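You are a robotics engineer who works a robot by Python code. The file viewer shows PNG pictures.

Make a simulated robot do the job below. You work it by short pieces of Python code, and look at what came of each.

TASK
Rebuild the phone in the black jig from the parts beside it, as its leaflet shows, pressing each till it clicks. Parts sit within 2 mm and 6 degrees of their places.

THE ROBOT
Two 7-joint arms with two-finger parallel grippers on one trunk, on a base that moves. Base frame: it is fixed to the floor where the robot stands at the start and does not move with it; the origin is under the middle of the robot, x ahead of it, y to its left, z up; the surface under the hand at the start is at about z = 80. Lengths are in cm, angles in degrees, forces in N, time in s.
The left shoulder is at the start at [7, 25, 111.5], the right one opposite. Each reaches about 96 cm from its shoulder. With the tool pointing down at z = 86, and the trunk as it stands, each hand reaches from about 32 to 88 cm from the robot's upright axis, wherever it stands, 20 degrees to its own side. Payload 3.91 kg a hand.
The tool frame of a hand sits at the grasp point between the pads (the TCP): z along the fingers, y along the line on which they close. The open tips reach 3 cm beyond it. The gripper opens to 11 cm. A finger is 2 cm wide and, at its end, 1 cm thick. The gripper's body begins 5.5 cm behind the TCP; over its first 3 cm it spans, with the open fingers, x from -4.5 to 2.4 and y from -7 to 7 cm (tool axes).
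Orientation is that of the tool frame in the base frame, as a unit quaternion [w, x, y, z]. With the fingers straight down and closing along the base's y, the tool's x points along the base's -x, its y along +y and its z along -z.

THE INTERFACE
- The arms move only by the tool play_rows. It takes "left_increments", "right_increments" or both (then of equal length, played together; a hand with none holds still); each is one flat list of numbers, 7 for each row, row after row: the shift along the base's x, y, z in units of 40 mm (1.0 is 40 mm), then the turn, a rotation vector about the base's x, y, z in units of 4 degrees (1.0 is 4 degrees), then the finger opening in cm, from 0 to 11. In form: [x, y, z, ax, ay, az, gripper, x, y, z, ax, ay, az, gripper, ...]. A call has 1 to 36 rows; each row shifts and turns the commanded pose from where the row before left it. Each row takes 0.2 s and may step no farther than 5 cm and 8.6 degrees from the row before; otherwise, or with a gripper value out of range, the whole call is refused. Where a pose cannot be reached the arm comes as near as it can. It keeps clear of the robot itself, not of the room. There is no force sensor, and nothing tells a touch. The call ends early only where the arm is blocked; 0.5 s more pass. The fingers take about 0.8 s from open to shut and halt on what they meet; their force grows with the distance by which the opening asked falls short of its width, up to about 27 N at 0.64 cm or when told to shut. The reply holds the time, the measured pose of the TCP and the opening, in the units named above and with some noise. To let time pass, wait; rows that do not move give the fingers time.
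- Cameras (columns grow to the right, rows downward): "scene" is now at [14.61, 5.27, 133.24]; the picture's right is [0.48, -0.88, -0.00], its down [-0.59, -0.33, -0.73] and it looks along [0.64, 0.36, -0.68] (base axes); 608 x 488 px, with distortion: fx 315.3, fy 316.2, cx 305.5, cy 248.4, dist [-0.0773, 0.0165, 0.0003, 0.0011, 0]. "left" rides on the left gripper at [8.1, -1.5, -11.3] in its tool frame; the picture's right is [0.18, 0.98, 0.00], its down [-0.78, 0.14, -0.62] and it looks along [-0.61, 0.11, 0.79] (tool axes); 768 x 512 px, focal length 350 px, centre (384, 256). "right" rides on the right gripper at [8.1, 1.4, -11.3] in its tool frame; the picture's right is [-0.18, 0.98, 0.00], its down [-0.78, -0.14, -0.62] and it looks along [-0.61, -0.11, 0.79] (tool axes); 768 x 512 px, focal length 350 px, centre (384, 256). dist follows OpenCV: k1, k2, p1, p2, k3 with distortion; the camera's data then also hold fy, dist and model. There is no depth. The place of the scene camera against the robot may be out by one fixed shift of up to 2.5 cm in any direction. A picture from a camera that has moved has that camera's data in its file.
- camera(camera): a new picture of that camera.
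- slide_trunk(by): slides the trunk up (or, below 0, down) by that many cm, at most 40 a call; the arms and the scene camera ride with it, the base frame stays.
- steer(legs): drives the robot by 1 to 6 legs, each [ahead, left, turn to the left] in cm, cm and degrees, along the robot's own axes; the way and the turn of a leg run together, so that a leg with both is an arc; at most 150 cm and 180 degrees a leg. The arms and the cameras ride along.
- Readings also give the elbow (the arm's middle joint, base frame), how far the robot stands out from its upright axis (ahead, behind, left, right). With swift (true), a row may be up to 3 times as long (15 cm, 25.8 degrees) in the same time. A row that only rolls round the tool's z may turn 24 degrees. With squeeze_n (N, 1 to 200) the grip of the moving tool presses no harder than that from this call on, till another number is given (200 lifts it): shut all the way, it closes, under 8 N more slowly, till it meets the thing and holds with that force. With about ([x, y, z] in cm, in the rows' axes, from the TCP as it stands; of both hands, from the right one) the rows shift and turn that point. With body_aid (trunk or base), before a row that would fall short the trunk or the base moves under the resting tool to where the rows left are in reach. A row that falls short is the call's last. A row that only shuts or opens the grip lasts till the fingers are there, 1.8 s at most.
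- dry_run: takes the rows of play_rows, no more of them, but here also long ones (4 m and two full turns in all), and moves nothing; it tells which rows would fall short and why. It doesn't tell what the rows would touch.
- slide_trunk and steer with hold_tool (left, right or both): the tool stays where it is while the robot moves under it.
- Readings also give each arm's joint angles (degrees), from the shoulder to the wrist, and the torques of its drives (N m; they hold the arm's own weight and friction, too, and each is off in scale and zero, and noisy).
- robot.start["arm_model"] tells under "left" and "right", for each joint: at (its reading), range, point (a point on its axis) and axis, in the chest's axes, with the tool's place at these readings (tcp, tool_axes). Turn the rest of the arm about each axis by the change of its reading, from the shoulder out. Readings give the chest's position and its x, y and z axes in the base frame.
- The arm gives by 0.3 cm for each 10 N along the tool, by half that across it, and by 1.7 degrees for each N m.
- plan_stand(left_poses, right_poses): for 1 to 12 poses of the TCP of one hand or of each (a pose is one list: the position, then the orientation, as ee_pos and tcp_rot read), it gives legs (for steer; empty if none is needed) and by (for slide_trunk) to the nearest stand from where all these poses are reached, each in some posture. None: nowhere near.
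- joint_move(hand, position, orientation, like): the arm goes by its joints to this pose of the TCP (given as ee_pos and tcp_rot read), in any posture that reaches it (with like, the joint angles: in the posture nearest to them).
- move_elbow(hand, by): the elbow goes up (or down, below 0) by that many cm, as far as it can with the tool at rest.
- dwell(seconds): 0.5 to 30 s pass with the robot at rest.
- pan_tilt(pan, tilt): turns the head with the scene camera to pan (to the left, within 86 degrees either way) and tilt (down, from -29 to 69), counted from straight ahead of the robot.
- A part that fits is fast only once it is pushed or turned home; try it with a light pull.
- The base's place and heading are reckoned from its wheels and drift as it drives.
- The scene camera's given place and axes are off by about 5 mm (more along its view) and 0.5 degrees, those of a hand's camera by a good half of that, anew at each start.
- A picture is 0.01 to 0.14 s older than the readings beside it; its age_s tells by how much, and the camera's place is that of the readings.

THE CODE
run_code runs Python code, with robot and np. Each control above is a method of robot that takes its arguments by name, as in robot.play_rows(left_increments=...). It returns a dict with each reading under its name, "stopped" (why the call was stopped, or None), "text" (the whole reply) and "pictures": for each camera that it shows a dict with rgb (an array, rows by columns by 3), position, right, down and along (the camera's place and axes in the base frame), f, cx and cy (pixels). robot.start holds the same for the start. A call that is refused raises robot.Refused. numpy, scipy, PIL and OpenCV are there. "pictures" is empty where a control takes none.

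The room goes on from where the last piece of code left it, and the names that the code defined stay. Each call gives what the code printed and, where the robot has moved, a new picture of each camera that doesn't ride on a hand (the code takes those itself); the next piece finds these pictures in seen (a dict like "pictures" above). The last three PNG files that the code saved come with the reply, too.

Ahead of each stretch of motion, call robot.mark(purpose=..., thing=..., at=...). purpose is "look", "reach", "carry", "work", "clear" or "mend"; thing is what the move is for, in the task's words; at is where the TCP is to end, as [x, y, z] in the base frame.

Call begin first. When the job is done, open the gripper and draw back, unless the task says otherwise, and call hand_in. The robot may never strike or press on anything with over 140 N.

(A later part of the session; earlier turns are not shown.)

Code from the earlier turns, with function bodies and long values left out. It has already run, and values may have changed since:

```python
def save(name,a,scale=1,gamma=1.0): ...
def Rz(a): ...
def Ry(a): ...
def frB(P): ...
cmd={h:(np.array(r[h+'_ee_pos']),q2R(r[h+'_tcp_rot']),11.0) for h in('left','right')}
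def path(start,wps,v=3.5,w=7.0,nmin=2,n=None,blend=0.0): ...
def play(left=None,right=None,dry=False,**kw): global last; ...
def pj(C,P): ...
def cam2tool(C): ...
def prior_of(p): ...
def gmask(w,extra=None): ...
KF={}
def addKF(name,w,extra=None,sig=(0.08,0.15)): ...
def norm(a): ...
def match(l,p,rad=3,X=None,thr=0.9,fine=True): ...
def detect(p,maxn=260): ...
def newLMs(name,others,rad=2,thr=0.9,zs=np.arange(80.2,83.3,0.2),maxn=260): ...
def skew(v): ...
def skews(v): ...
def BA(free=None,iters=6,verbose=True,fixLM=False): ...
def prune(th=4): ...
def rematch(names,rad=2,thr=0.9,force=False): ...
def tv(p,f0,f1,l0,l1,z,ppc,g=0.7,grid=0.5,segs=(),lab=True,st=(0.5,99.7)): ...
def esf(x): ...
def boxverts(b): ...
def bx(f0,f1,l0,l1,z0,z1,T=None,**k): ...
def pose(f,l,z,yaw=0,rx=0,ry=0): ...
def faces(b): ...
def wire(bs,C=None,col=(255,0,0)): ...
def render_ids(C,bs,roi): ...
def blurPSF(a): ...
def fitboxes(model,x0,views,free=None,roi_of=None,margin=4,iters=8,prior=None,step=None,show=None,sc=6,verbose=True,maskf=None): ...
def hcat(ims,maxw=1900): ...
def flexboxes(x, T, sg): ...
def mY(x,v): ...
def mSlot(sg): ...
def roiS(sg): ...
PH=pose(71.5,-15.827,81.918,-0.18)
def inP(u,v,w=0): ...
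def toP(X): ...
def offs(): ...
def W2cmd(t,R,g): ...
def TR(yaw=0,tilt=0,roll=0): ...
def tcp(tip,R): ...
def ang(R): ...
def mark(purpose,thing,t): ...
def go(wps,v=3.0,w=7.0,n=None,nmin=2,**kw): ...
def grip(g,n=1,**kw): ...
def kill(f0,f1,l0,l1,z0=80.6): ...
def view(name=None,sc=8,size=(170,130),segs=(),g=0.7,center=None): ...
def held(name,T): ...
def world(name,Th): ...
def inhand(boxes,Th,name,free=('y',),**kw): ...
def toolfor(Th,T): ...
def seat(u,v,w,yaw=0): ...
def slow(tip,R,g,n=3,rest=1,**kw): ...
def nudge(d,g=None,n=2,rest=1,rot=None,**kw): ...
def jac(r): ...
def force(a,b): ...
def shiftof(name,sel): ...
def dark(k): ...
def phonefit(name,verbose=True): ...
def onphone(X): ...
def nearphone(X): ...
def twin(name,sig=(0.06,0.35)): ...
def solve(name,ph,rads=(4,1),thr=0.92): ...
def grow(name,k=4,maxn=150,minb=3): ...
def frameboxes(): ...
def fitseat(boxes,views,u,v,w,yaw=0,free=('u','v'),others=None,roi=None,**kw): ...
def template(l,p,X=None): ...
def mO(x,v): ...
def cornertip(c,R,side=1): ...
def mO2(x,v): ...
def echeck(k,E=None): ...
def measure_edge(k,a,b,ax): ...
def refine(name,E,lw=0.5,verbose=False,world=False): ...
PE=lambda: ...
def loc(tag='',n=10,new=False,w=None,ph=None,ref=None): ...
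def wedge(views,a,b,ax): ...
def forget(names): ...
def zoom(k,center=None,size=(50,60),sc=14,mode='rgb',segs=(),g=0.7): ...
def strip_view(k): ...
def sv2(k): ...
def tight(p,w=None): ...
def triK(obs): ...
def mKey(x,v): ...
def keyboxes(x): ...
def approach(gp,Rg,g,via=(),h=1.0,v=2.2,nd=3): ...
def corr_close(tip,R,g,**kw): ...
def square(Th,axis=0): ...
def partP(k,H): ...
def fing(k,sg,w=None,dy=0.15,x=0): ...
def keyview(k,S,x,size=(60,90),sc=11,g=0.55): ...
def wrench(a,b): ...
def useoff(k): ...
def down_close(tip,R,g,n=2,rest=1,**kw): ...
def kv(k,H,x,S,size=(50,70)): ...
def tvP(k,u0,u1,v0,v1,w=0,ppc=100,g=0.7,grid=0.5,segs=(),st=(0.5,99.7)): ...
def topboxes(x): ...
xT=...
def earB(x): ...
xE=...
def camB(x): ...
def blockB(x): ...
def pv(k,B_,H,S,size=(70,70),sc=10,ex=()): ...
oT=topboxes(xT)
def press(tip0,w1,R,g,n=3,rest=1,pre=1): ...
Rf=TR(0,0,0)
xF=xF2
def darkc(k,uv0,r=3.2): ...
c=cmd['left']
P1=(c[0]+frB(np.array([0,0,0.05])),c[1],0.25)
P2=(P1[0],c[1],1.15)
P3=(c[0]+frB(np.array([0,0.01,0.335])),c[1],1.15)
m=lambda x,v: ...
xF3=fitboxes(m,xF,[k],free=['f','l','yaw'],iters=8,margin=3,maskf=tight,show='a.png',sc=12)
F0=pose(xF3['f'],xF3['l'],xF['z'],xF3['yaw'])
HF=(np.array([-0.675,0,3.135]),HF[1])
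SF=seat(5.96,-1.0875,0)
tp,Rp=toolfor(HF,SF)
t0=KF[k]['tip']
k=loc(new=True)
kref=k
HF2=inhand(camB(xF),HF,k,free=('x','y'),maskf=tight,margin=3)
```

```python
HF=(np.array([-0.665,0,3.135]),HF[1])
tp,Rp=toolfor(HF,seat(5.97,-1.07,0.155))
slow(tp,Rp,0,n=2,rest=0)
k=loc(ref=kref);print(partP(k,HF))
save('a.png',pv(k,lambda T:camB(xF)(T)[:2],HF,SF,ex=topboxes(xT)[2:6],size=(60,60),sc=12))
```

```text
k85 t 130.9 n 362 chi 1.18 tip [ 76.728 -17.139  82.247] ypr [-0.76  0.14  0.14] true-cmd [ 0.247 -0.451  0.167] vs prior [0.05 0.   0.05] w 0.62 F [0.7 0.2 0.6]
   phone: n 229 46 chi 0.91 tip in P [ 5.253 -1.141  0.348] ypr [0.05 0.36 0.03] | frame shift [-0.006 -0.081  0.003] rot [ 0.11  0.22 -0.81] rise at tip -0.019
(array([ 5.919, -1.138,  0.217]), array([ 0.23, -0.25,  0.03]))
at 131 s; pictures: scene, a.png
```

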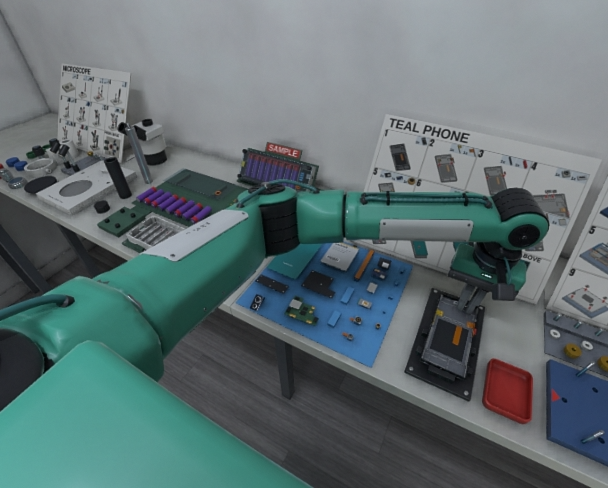

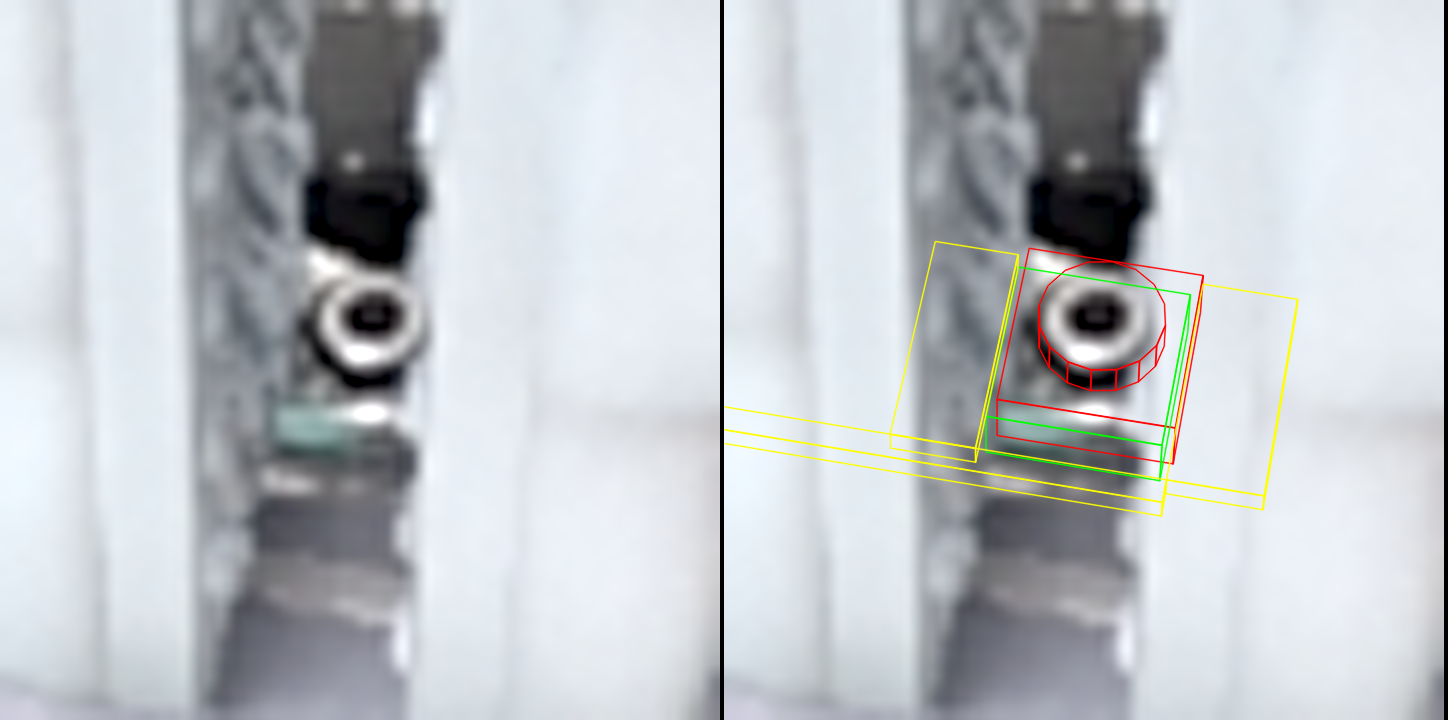

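```python
nudge([0.05,0.04,-0.09],n=1,rest=0)
k=loc(ref=kref);print(partP(k,HF))
save('a.png',pv(k,lambda T:camB(xF)(T)[:2],HF,SF,ex=topboxes(xT)[2:6],size=(60,60),sc=12))
```

```text
k86 t 131.5 n 351 chi 1.05 tip [ 76.751 -17.068  82.203] ypr [-0.8   0.21  0.09] true-cmd [ 0.216 -0.418  0.212] vs prior [ 0.04  0.01 -0.07] w 0.62 F [ 0.7 -0.9  1.8]
   phone: n 245 47 chi 0.96 tip in P [ 5.277 -1.092  0.302] ypr [-0.07  0.46  0.07] | frame shift [-0.009 -0.066  0.006] rot [ 0.02  0.25 -0.73] rise at tip -0.017
(array([ 5.943, -1.09 ,  0.172]), array([ 0.11, -0.35,  0.07]))
at 132 s; pictures: scene, a.png
```

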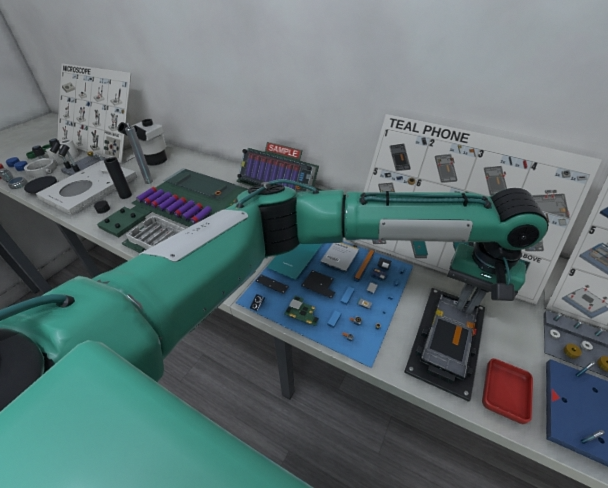

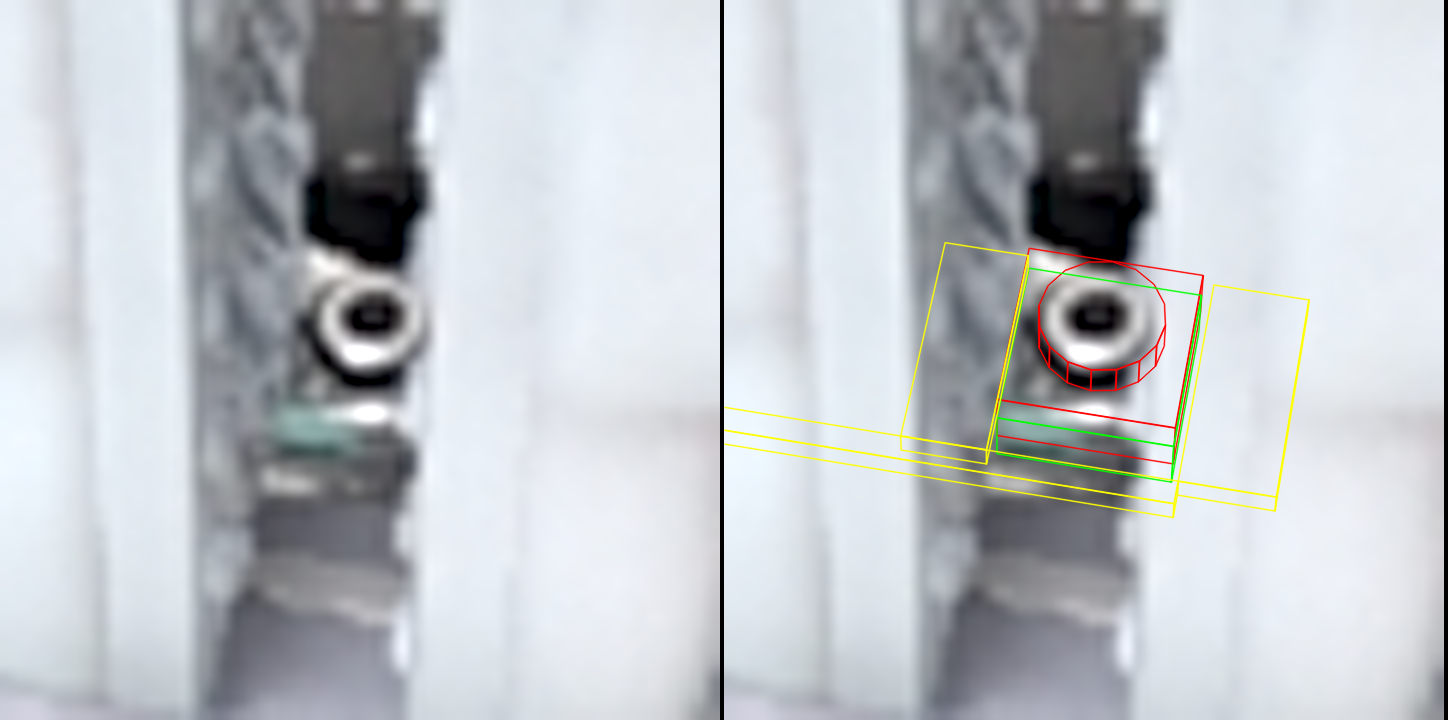

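```python
c=cmd['left'];P2=(c[0],c[1],1.15);P3=(c[0]+frB(np.array([0,0.0,0.5])),c[1],1.15)
mark('work','front camera',tcp(inP(5.27,-1.09,0.43),Rp))
play([P2]+path(P2,[P3],n=2),squeeze_n=200)
k=loc(ref=kref)
oT2=oT+[dict(b,g=30+i) for i,b in enumerate(earB(xE)(seat(5.965,0.305,0)))]
e=fitseat(camB(xF),[k],5.95,-1.09,0.1,0,free=('u','v','yaw'),others=oT2,show='a.png',sc=14,maskf=tight,margin=3)
save('b.png',hcat([zoom(k,center=SF[0],size=(60,60),sc=12),zoom(k,center=SF[0],size=(60,60),sc=12,segs=wire(camB(xF)(seat(5.96,-1.0875,0.1))[:2],KF[k]['C'],(0,255,0))+wire(oT[2:6],KF[k]['C'],(255,255,0)))]))
```

```text
k87 t 132.9 n 360 chi 1.09 tip [ 76.712 -17.103  82.626] ypr [-0.76  0.03  0.21] true-cmd [ 0.186 -0.459  0.136] vs prior [0.1  0.05 0.01] w 1.1 F [ 0.6 -0.1 -0.4]
   phone: n 244 46 chi 0.90 tip in P [ 5.223 -1.108  0.726] ypr [0.03 0.27 0.17] | frame shift [ 0.006 -0.079  0.005] rot [ 0.04  0.24 -0.79] rise at tip -0.017
rms {'k87p': 6.2} u=5.972(0.003) v=-1.124(0.003) yaw=0.033(0.594)
at 133 s; pictures: scene, a.png, b.png
```

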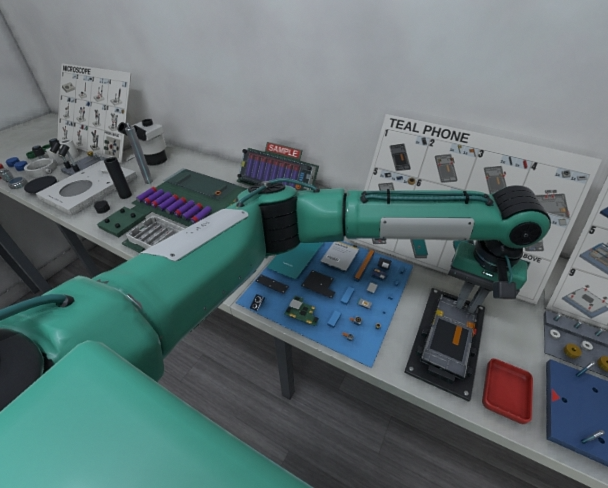

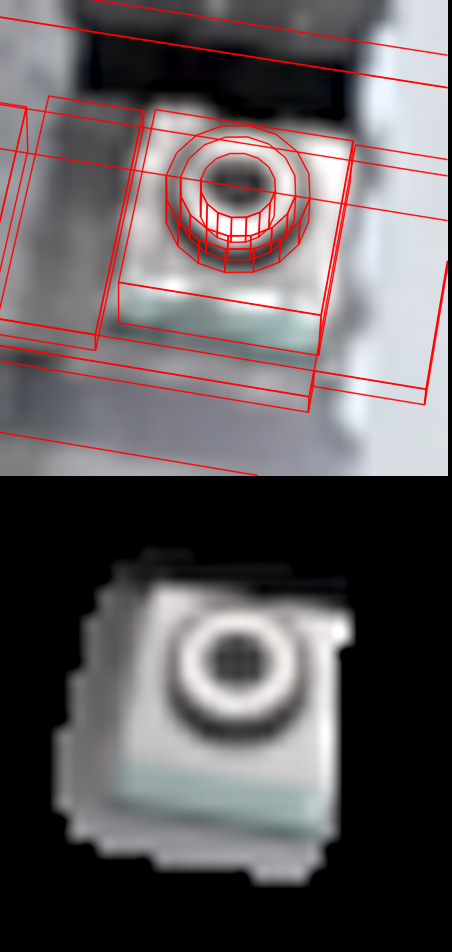

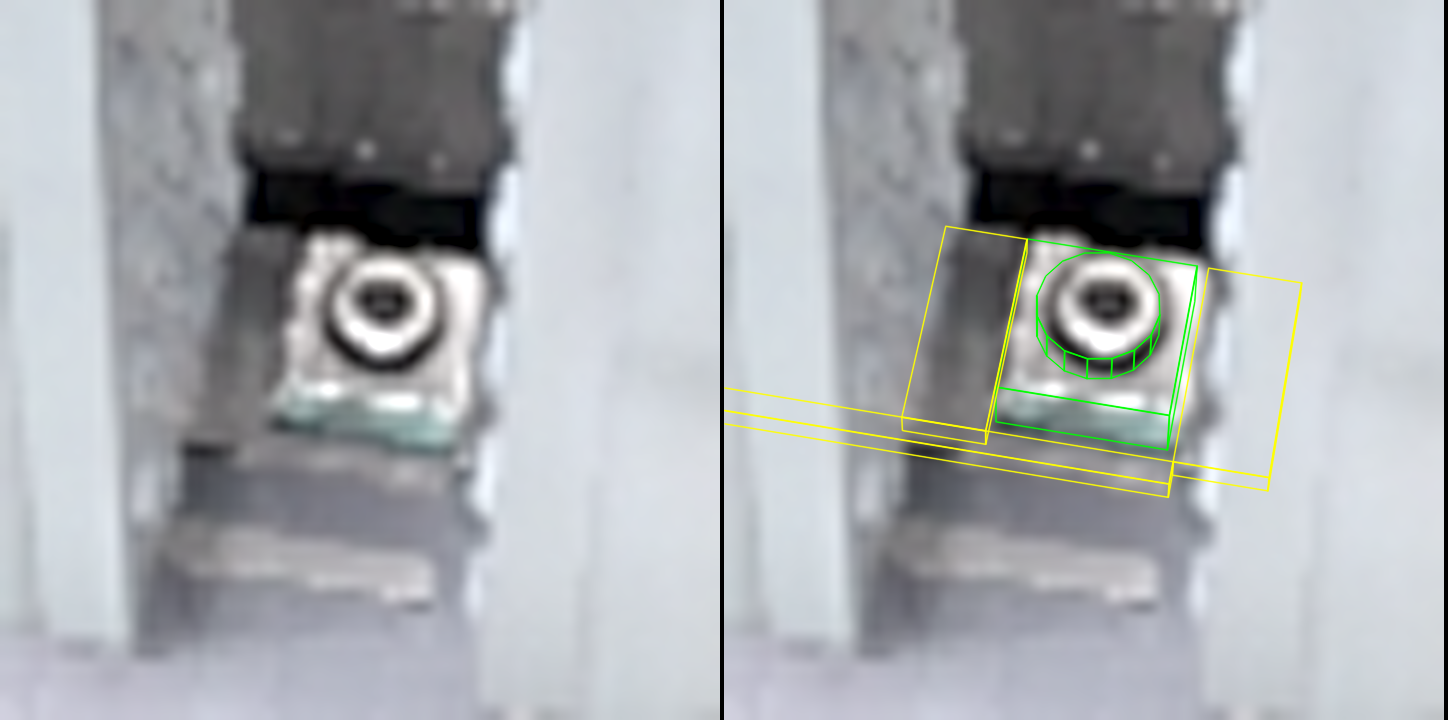

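```python
kref=k
press(inP(5.28,-1.09,0.72),-0.05,TR(-0.18,0,0),0.1)
k=loc(ref=kref);print(fing(k,1,x=-0.7),fing(k,-1,x=-0.7))
```

```text
k88 t 134.0 n 378 chi 1.15 tip [ 76.753 -17.148  82.313] ypr [-1.26 -0.33 -0.02] true-cmd [ 0.175 -0.519  0.598] vs prior [-0.02  0.04  0.03] w 0.02 F [-2.1  1.9 11.7]
   phone: n 258 46 chi 0.87 tip in P [ 5.263 -1.15   0.419] ypr [-0.45 -0.06 -0.12] | frame shift [ 0.009 -0.079  0.003] rot [ 0.11  0.27 -0.82] rise at tip -0.024
[ 5.964 -0.993  0.418] [ 5.963 -1.313  0.418]
at 134 s; pictures: scene
```

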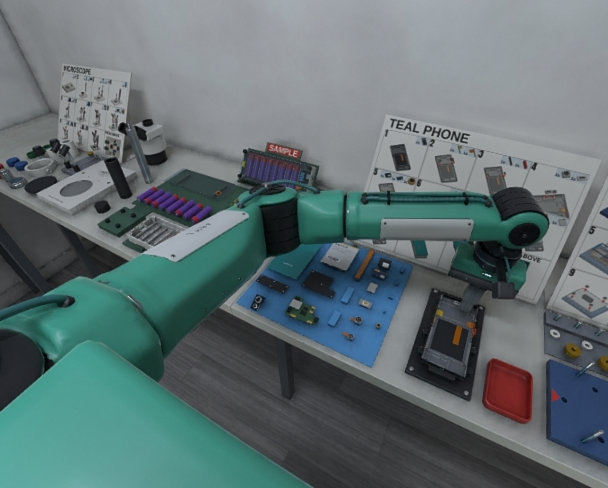

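```python
def sees(X,ph,minm=15):
    o=[]
    for n,p in KF.items():
        if bool(p.get('ph'))!=ph or p.get('skip'): continue
        Y=(np.asarray(X,float)-p['C'][1])@p['C'][0].T
        if Y[2]<3: continue
        uv=pj(p['C'],np.asarray(X,float))
        if minm<uv[0]<768-minm and minm<uv[1]<512-minm and p['dt'][int(uv[1]),int(uv[0])]>minm: o.append((n,round(float(np.linalg.norm(Y)),1),(p['C'][1]-X).round(0).tolist()))
    return o
print(sees(inP(-8.2,0,0),True,10))
```

```text
[('J2p', 16.9, [-1.0, 0.0, 17.0]), ('k13p', 20.6, [-9.0, 13.0, 13.0])]
at 134 s; pictures: none, as the robot has not moved
```

```python
print(sees(inP(-7.2,0,0),True,3))
save('a.png',np.vstack([tvP(kk,-10,-6,-4.2,4.2,0,150) for kk in ['J2p','k13p']]))
print(sees(np.array([82,0.5,81]),False,20))
save('b.png',np.vstack([hcat([zoom(kk,center=np.array(c_),size=(90,80),sc=5) for kk in ks]) for c_,ks in [((82,0.3,81),['k39','k40','k52','k68']),((82,0.3,81),['k51','k54','k69','k84']),((78,0.4,81.1),['k39','k40','k52','k70'])]]))
```

```text
[('J2p', 17.0, [-2.0, 0.0, 17.0]), ('k13p', 21.0, [-10.0, 13.0, 13.0]), ('k22p', 11.7, [-5.0, -5.0, 9.0]), ('k23p', 11.5, [-5.0, -5.0, 9.0]), ('k25p', 11.5, [-5.0, -5.0, 9.0]), ('k26p', 11.6, [-5.0, -5.0, 9.0]), ('k27p', 11.5, [-5.0, -5.0, 9.0]), ('k28p', 11.5, [-5.0, -5.0, 9.0]), ('k30p', 11.2, [-5.0, -4.0, 9.0]), ('k31p', 11.2, [-5.0, -4.0, 9.0]), ('k36p', 11.5, [-5.0, -5.0, 9.0]), ('k37p', 11.6, [-5.0, -5.0, 9.0]), ('k38p', 11.7, [-5.0, -5.0, 9.0]), ('k48p', 15.0, [-0.0, -1.0, 15.0]), ('k59p', 13.8, [-2.0, -5.0, 13.0]), ('k78p', 18.0, [-3.0, 11.0, 14.0]), ('k79p', 17.8, [-3.0, 11.0, 13.0]), ('k80p', 17.6, [-3.0, 11.0, 13.0]), ('k81p', 17.5, [-3.0, 11.0, 13.0]), ('k82p', 17.7, [-3.0, 11.0, 13.0]), ('k83p', 17.8, [-3.0, 11.0, 13.0])]
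[('J1', 32.3, [-13.0, -23.0, 18.0]), ('k23', 32.8, [-23.0, -21.0, 10.0]), ('k24', 32.8, [-23.0, -21.0, 10.0]), ('k25', 32.8, [-23.0, -21.0, 10.0]), ('k26', 32.8, [-23.0, -21.0, 10.0]), ('k27', 32.7, [-23.0, -21.0, 10.0]), ('k28', 32.9, [-23.0, -21.0, 10.0]), ('k29', 32.4, [-23.0, -21.0, 11.0]), ('k30', 32.2, [-23.0, -20.0, 10.0]), ('k31', 32.2, [-23.0, -20.0, 10.0]), ('k32', 32.6, [-23.0, -21.0, 11.0]), ('k33', 31.9, [-22.0, -21.0, 10.0]), ('k34', 31.8, [-22.0, -21.0, 10.0]), ('k35', 31.8, [-22.0, -21.0, 10.0]), ('k36', 32.7, [-23.0, -21.0, 10.0]), ('k37', 32.8, [-23.0, -21.0, 10.0]), ('k38', 32.8, [-23.0, -21.0, 10.0]), ('k39', 22.8, [-10.0, -11.0, 17.0]), ('k40', 17.0, [-7.0, -5.0, 14.0]), ('k41', 16.9, [-7.0, -5.0, 14.0]), ('k73', 26.5, [-13.0, -17.0, 16.0]), ('k75', 26.6, [-13.0, -17.0, 16.0]), ('k77', 27.2, [-14.0, -16.0, 17.0]), ('k84', 27.5, [-13.0, -19.0, 16.0]), ('k85', 27.5, [-13.0, -19.0, 15.0]), ('k86', 27.4, [-13.0, -19.0, 15.0]), ('k87', 27.7, [-13.0, -19.0, 16.0]), ('k88', 27.5, [-13.0, -19.0, 16.0])]
at 134 s; pictures: a.png, b.png
```

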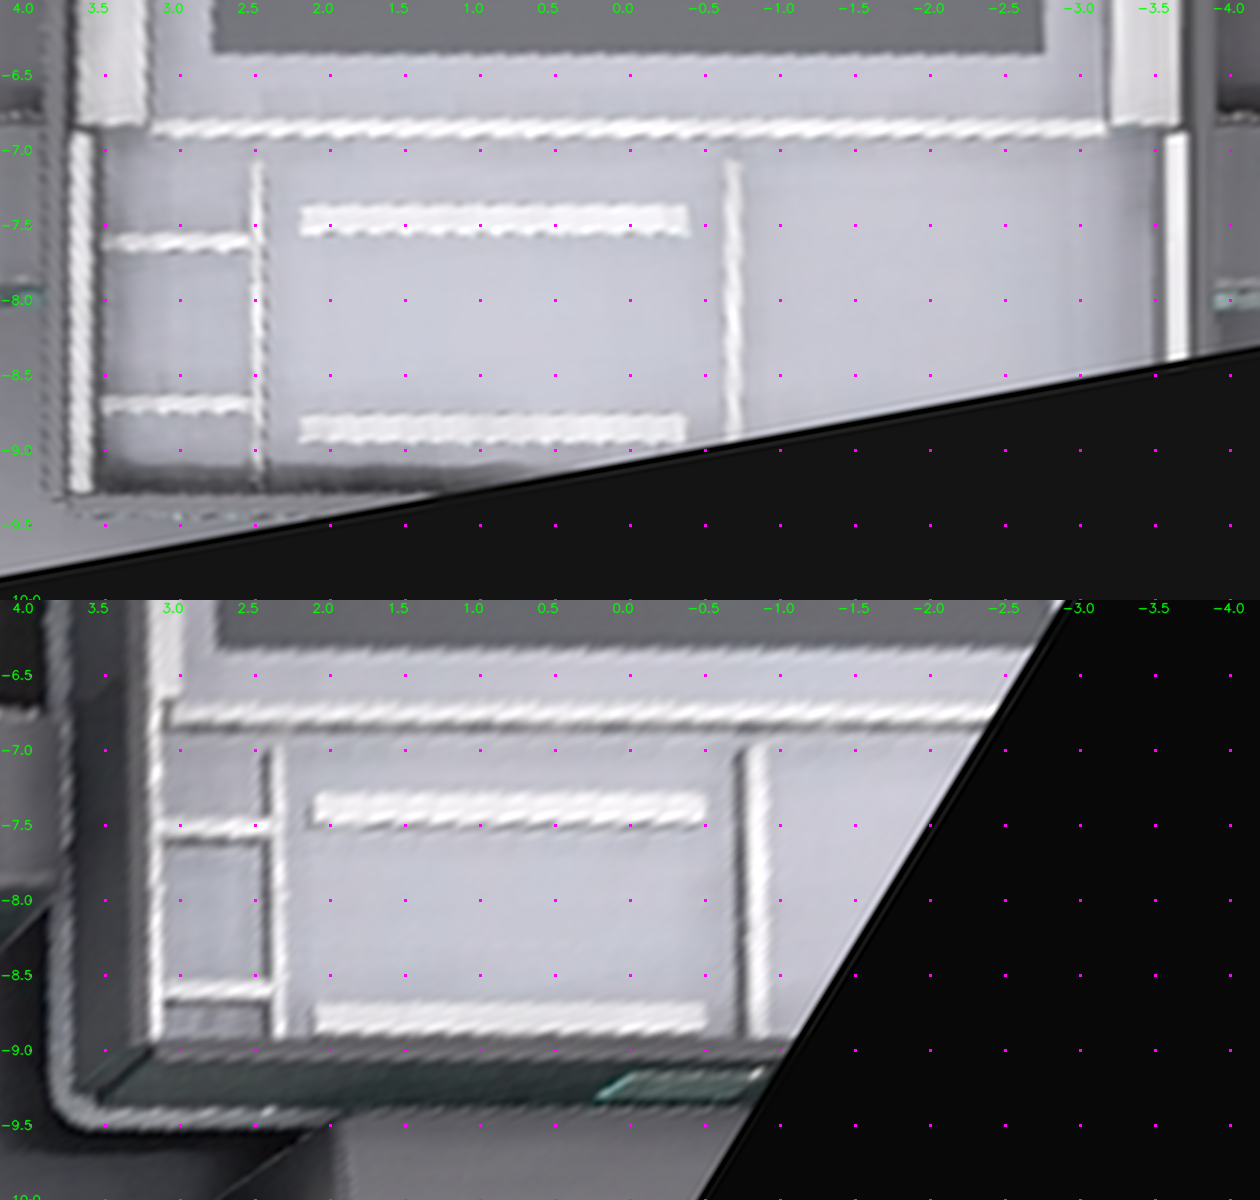

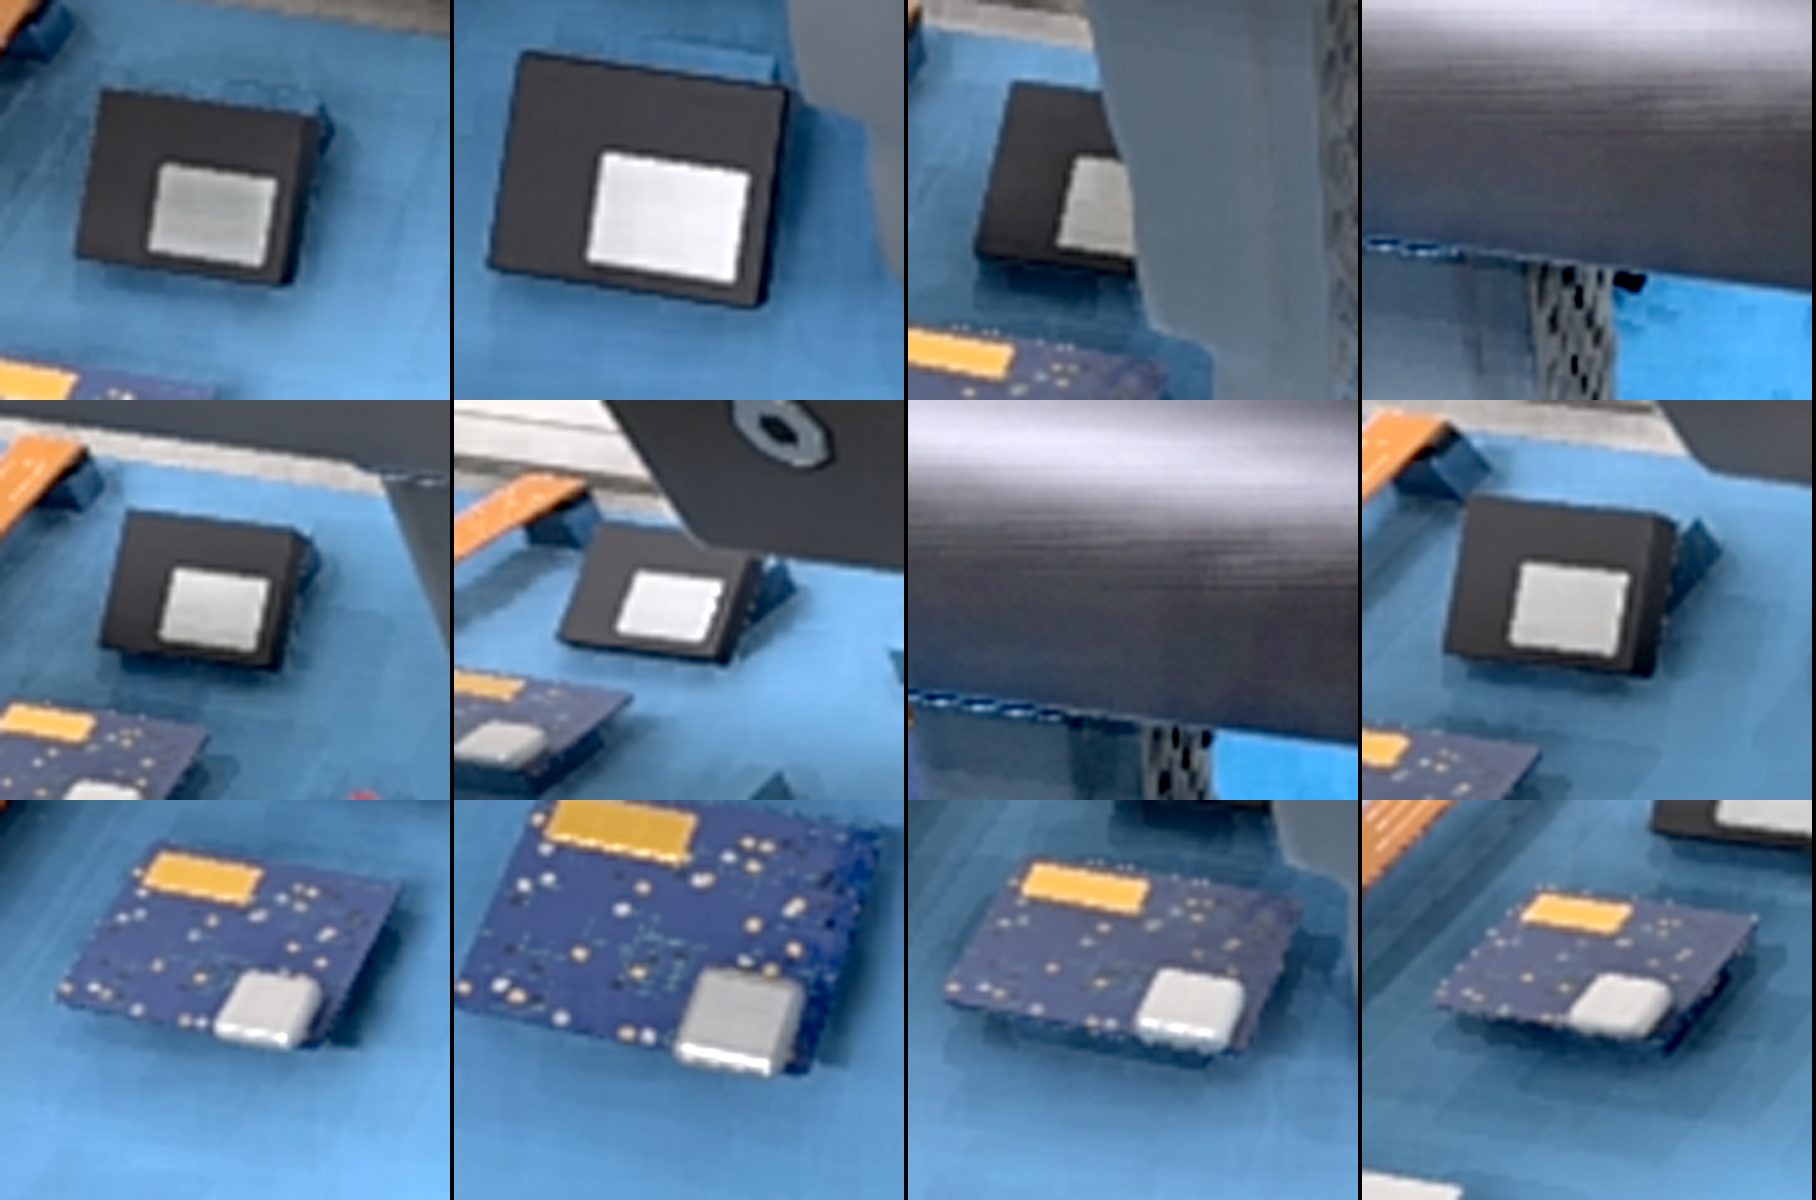

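```python
def botboxes(x):
    T=PH;uw=x['uw'];h=x['h']
    return [bx(uw,-6.4,-3.625,3.625,-.1,0,T,g=0),bx(uw-.13,uw,-3.755,3.755,-.3,.57,T,g=1),bx(x['c0'],x['c1'],-3.18,3.18,0,h,T,g=2),
      bx(uw,x['e'],x['s0'],x['s1'],0,h,T,g=3),bx(uw,x['e'],x['m0'],x['m1'],0,h,T,g=4),bx(x['a0'],x['a1'],x['m1'],x['lv'],0,h,T,g=5),bx(x['b0'],x['b1'],x['m1'],x['lv'],0,h,T,g=6),
      bx(x['r0'],x['r1'],x['rv0'],x['rv1'],0,x['hr'],T,g=7),bx(x['q0'],x['q1'],x['rv0'],x['rv1'],0,x['hr'],T,g=8),
      bx(uw,x['lu'],x['lv'],3.625,0,x['lh'],T,g=9),bx(uw,x['lu'],-3.625,-x['lv'],0,x['lh'],T,g=10),bx(x['bu'],-2,3.18,3.625,0,.22,T,g=11),bx(x['bu'],-2,-3.625,-3.18,0,.22,T,g=12),
      bx(uw,-2,3.625,3.755,-.3,.57,T,g=13),bx(uw,-2,-3.755,-3.625,-.3,.57,T,g=14)]
x0=dict(uw=-9.22,h=0.11,c0=-6.92,c1=-6.82,e=-7.06,s0=-0.74,s1=-0.64,m0=2.42,m1=2.52,a0=-7.67,a1=-7.57,b0=-8.75,b1=-8.65,r0=-7.57,r1=-7.38,q0=-8.95,q1=-8.76,rv0=-0.38,rv1=2.19,hr=0.12,lv=3.5,lu=-6.9,lh=0.42,bu=-6.82)
xBo=fitboxes(lambda x,v:botboxes(x),x0,['J2p','k13p','k82p','k38p'],roi_of=lambda x,v:[bx(-9.25,-6.6,-3.65,3.65,0,0.57,PH)],margin=1,iters=7,maskf=tight)
save('a.png',np.vstack([tvP(kk,-10,-6,-4.2,4.2,0,150,segs=wire(botboxes(xBo)[1:],KF[kk]['C']),grid=0) for kk in ['J2p','k13p']]))
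def spkB(x): return lambda T:[bx(-x['A']/2,x['A']/2,-x['Bw']/2,x['Bw']/2,0,x['H'],T,g=0),bx(x['pu']-x['pa']/2,x['pu']+x['pa']/2,x['pv']-x['pb']/2,x['pv']+x['pb']/2,x['H'],x['H']+0.02,T,g=1)]
for kk,pts in (('k40',[(525,52),(790,88),(755,303),(487,266)]),):
    pass
save('b.png',hcat([tv(kk,79.5,84.5,-2,3,81.2,120) for kk in ('k40','k39','k84')]))
```

```text
rms {'J2p': 9.7, 'k13p': 8.2, 'k82p': 4.7, 'k38p': 8.1} uw=-9.214(0.001) h=0.125(0.001) c0=-6.931(0.001) c1=-6.820(0.001) e=-7.077(0.003) s0=-0.757(0.001) s1=-0.661(0.001) m0=2.412(0.001) m1=2.495(0.001) a0=-7.683(0.001) a1=-7.579(0.002) b0=-8.737(0.002) b1=-8.651(0.002) r0=-7.566(0.002) r1=-7.376(0.001) q0=-8.960(0.006) q1=-8.758(0.003) rv0=-0.356(0.004) rv1=2.183(0.003) hr=0.094(0.003) lv=3.475(0.001) lu=-6.917(0.002) lh=0.478(0.001) bu=-6.871(0.002)
at 134 s; pictures: a.png, b.png
```

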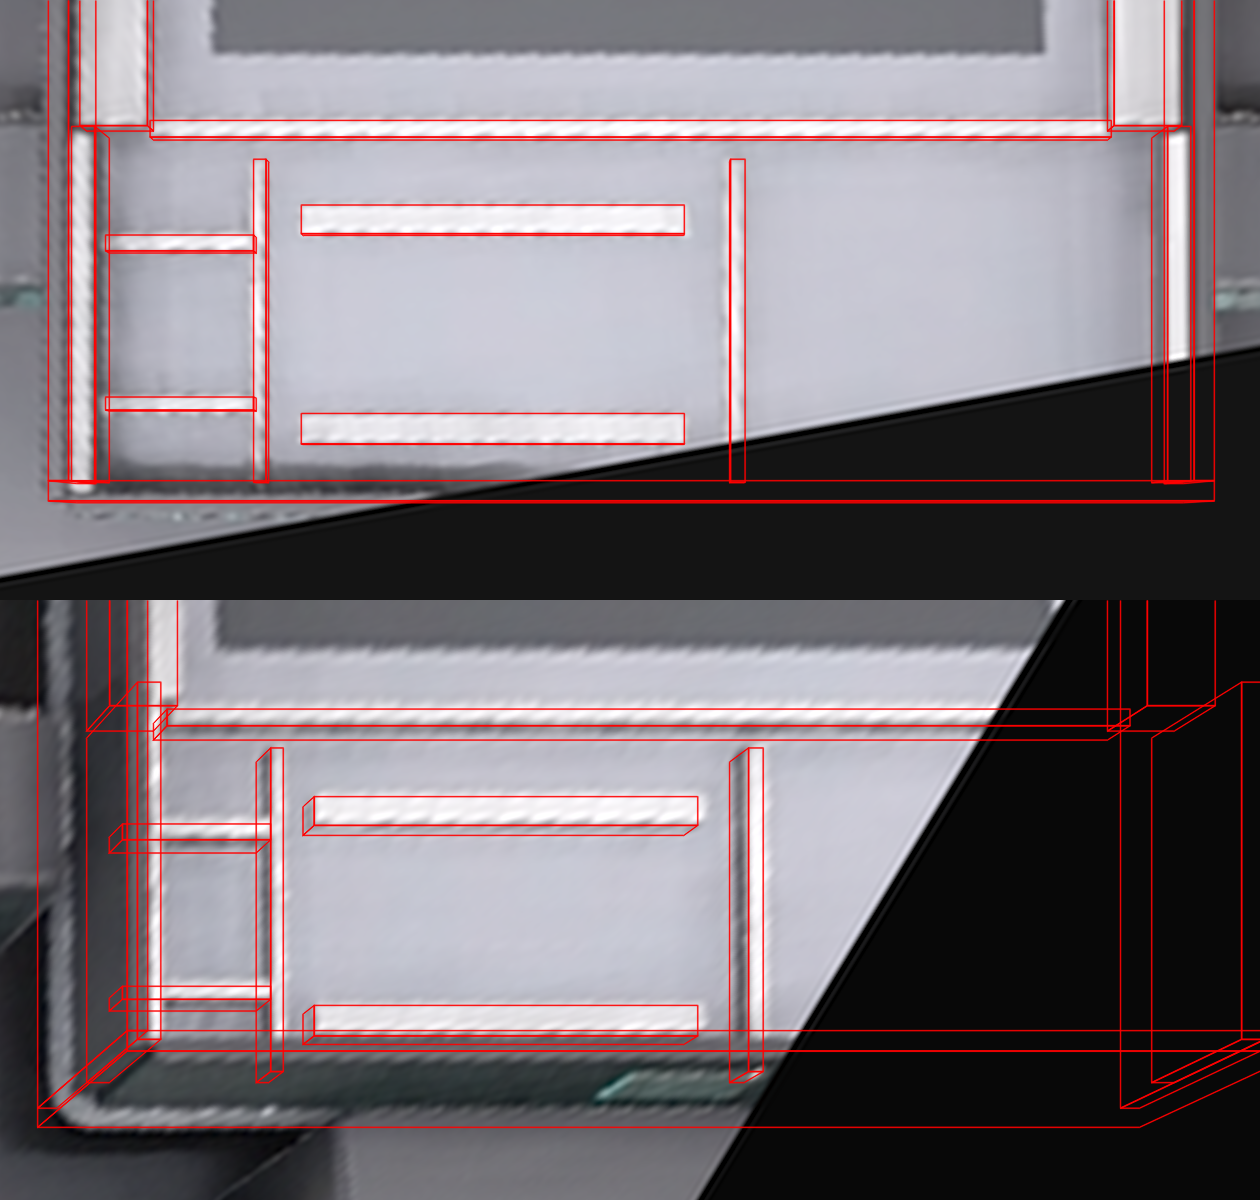

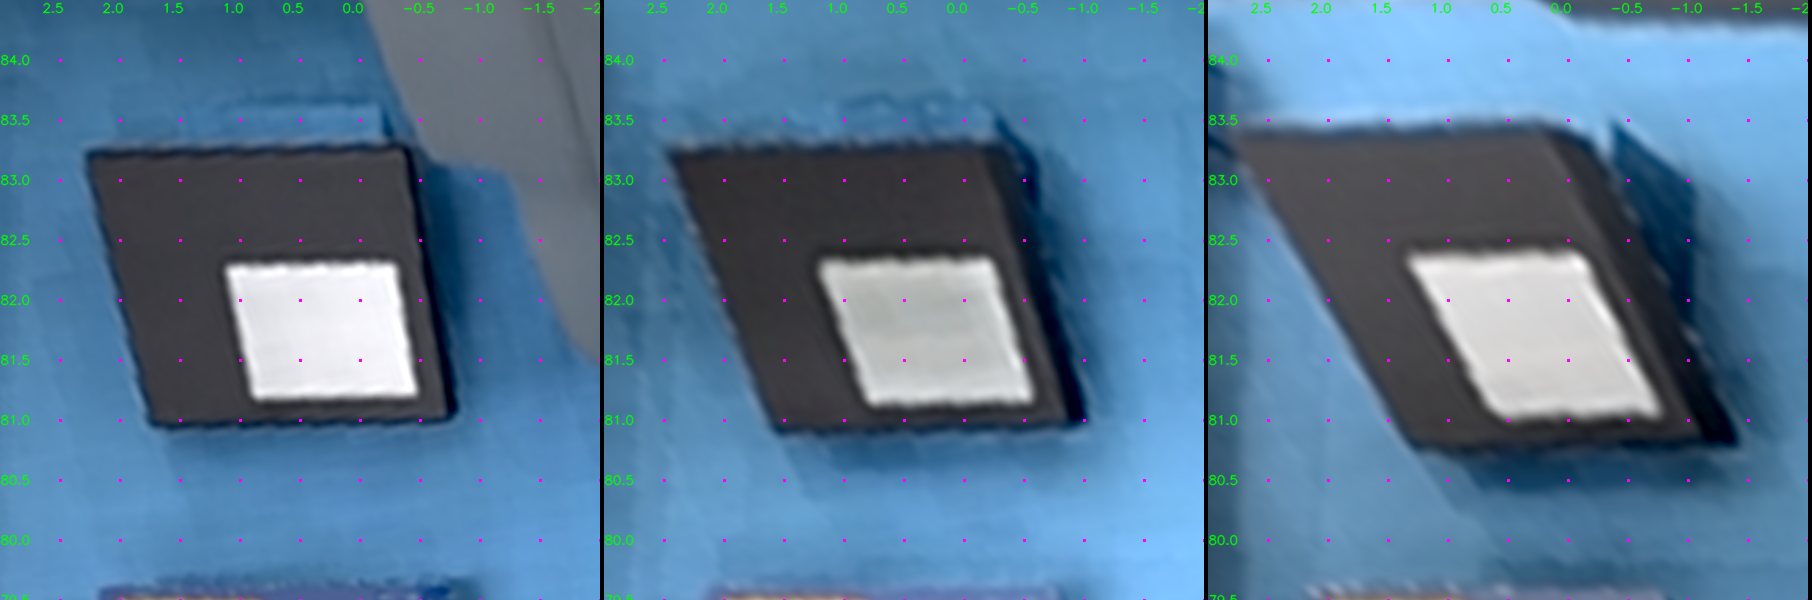

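```python
def triR(obs):
    A=np.zeros((3,3));b=np.zeros(3)
    for kk,X in obs:
        c=KF[kk]['C'][1];d=np.array(X,float)-c;d/=np.linalg.norm(d);M=np.eye(3)-np.outer(d,d);A+=M;b+=M@c
    return np.linalg.solve(A,b)
Cn=[triR([('k40',(*a,81.2)),('k84',(*b,81.2))]) for a,b in [((83.22,2.27),(83.4,2.8)),((83.27,-0.38),(83.45,0.2)),((80.97,1.75),(80.75,1.32)),((81.02,-0.72),(80.8,-1.1))]]
print(np.round(Cn,2))
ctr=np.mean(Cn,0);ex=(Cn[0]+Cn[1]-Cn[2]-Cn[3])/2;A_=np.linalg.norm(ex);pit=np.degrees(np.arcsin(ex[2]/A_));print(ctr,A_,pit)
Rs=Rz(1)@Ry(-pit);o=ctr-Rs@[0,0,0.38]
x0=dict(f=o[0],l=o[1],z=o[2],yaw=1,rx=0,ry=-pit,A=A_,Bw=2.53,H=0.38,pu=-0.35,pv=-0.35,pa=1.05,pb=1.4,b0=82.3,b1=83.65,bl0=-0.25,bl1=1.4)
m=lambda x,v:spkB(x)(pose(x['f'],x['l'],x['z'],x['yaw'],x['rx'],x['ry']))+[bx(x['b0'],x['b1'],x['bl0'],x['bl1'],80.39,81.09,g=5)]
vs=['k40','k39','k51','k84','k54','k77']
xS=fitboxes(m,x0,vs,iters=12,margin=4,maskf=tight,show='a.png',sc=4,prior=dict(ry=20))
```

```text
[[82.84  1.98 81.81]
 [82.86 -0.57 81.85]
 [81.19  1.99 80.66]
 [81.2  -0.59 80.73]]
[82.02070521  0.705203   81.2632414 ] 2.008891541245215 34.27467097423435
rms {'k40': 6.0, 'k39': 4.7, 'k51': 5.9, 'k84': 11.2, 'k54': 12.0, 'k77': 6.8} f=82.235(0.002) l=0.695(0.002) z=80.942(0.003) yaw=1.325(0.048) rx=-0.660(0.125) ry=-34.614(0.106) A=2.046(0.002) Bw=2.571(0.004) H=0.414(0.004) pu=-0.285(0.001) pv=-0.349(0.002) pa=1.008(0.001) pb=1.399(0.003) b0=82.233(0.048) b1=83.598(0.004) bl0=-0.257(0.003) bl1=1.693(0.040)
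at 134 s; pictures: a.png
```

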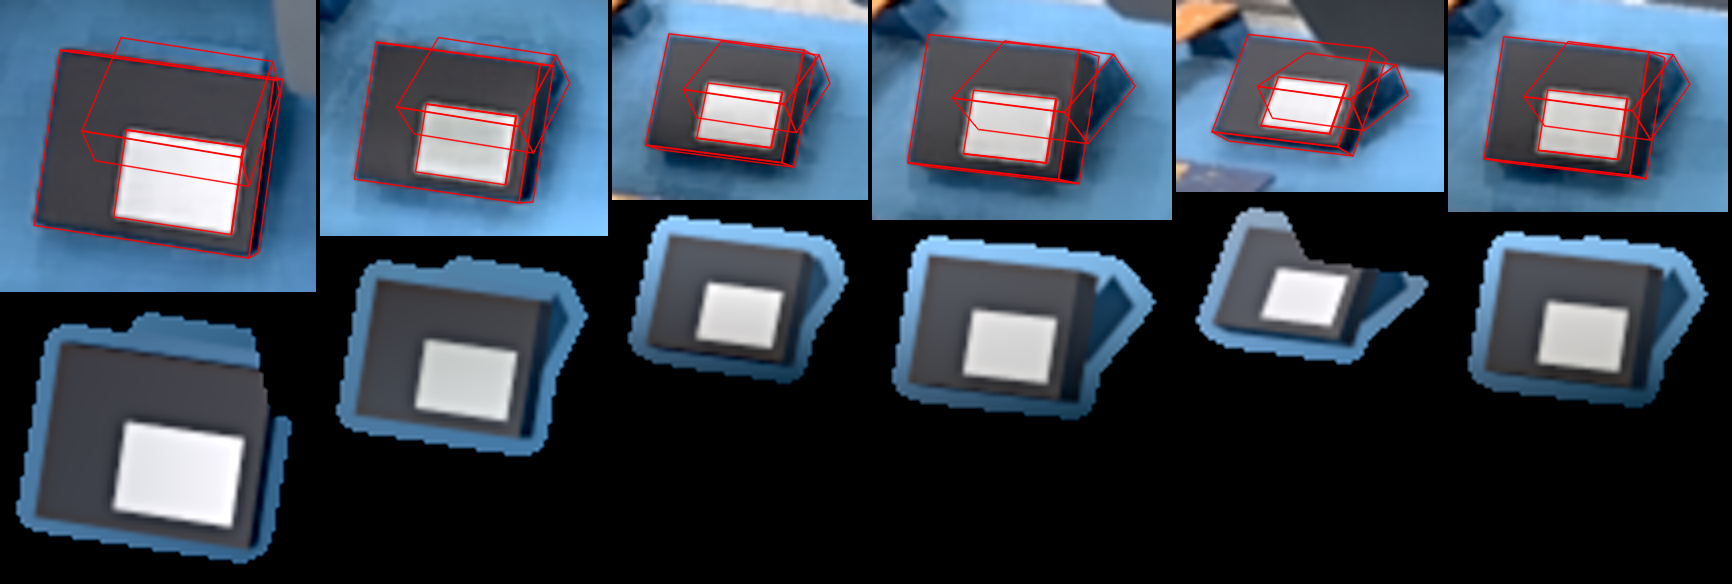

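```python
save('a.png',hcat([tv(kk,76,80.5,-1.6,3,81.2,130) for kk in ('k40','k52','k84')]))
print(sees(np.array([65,-3.4,81.2]),False,20))
save('b.png',hcat([zoom(kk,center=np.array([65.3,-3.4,81.1]),size=(50,50),sc=9) for kk in ('k78','J2','k13','k38')]))
```

```text
[('J2', 21.6, [-3.0, -12.0, 18.0]), ('M2', 17.7, [-3.0, 7.0, 16.0]), ('k1', 16.3, [-3.0, 7.0, 14.0]), ('k2', 16.3, [-3.0, 7.0, 14.0]), ('k3', 16.3, [-3.0, 7.0, 14.0]), ('k4', 17.7, [-3.0, 7.0, 16.0]), ('k5', 18.8, [-1.0, -10.0, 16.0]), ('k6', 18.3, [-1.0, -10.0, 15.0]), ('k7', 18.2, [-1.0, -10.0, 15.0]), ('k12', 18.5, [-2.0, -8.0, 16.0]), ('k14', 19.0, [-15.0, 6.0, 10.0]), ('k15', 18.4, [-15.0, 6.0, 9.0]), ('k16', 18.5, [-15.0, 6.0, 9.0]), ('k17', 18.9, [-14.0, 5.0, 11.0]), ('k18', 18.9, [-15.0, 6.0, 10.0]), ('k19', 19.0, [-15.0, 8.0, 9.0]), ('k20', 19.1, [-15.0, 8.0, 9.0]), ('k42', 18.6, [-1.0, -10.0, 16.0]), ('k43', 18.6, [-1.0, -10.0, 16.0]), ('k44', 18.1, [-1.0, -10.0, 15.0]), ('k45', 18.1, [-1.0, -10.0, 15.0]), ('k46', 18.1, [-1.0, -10.0, 15.0]), ('k47', 18.1, [-2.0, -10.0, 15.0]), ('k48', 20.6, [-1.0, -13.0, 16.0]), ('k49', 20.6, [-1.0, -13.0, 16.0]), ('k50', 20.5, [-1.0, -13.0, 15.0]), ('k67', 20.4, [-1.0, -13.0, 16.0]), ('k78', 15.0, [-3.0, -1.0, 15.0]), ('k79', 14.7, [-4.0, -1.0, 14.0]), ('k80', 14.5, [-3.0, -1.0, 14.0]), ('k81', 14.3, [-4.0, -1.0, 14.0]), ('k82', 14.6, [-4.0, -1.0, 14.0]), ('k83', 14.7, [-4.0, -1.0, 14.0])]
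at 134 s; pictures: a.png, b.png
```

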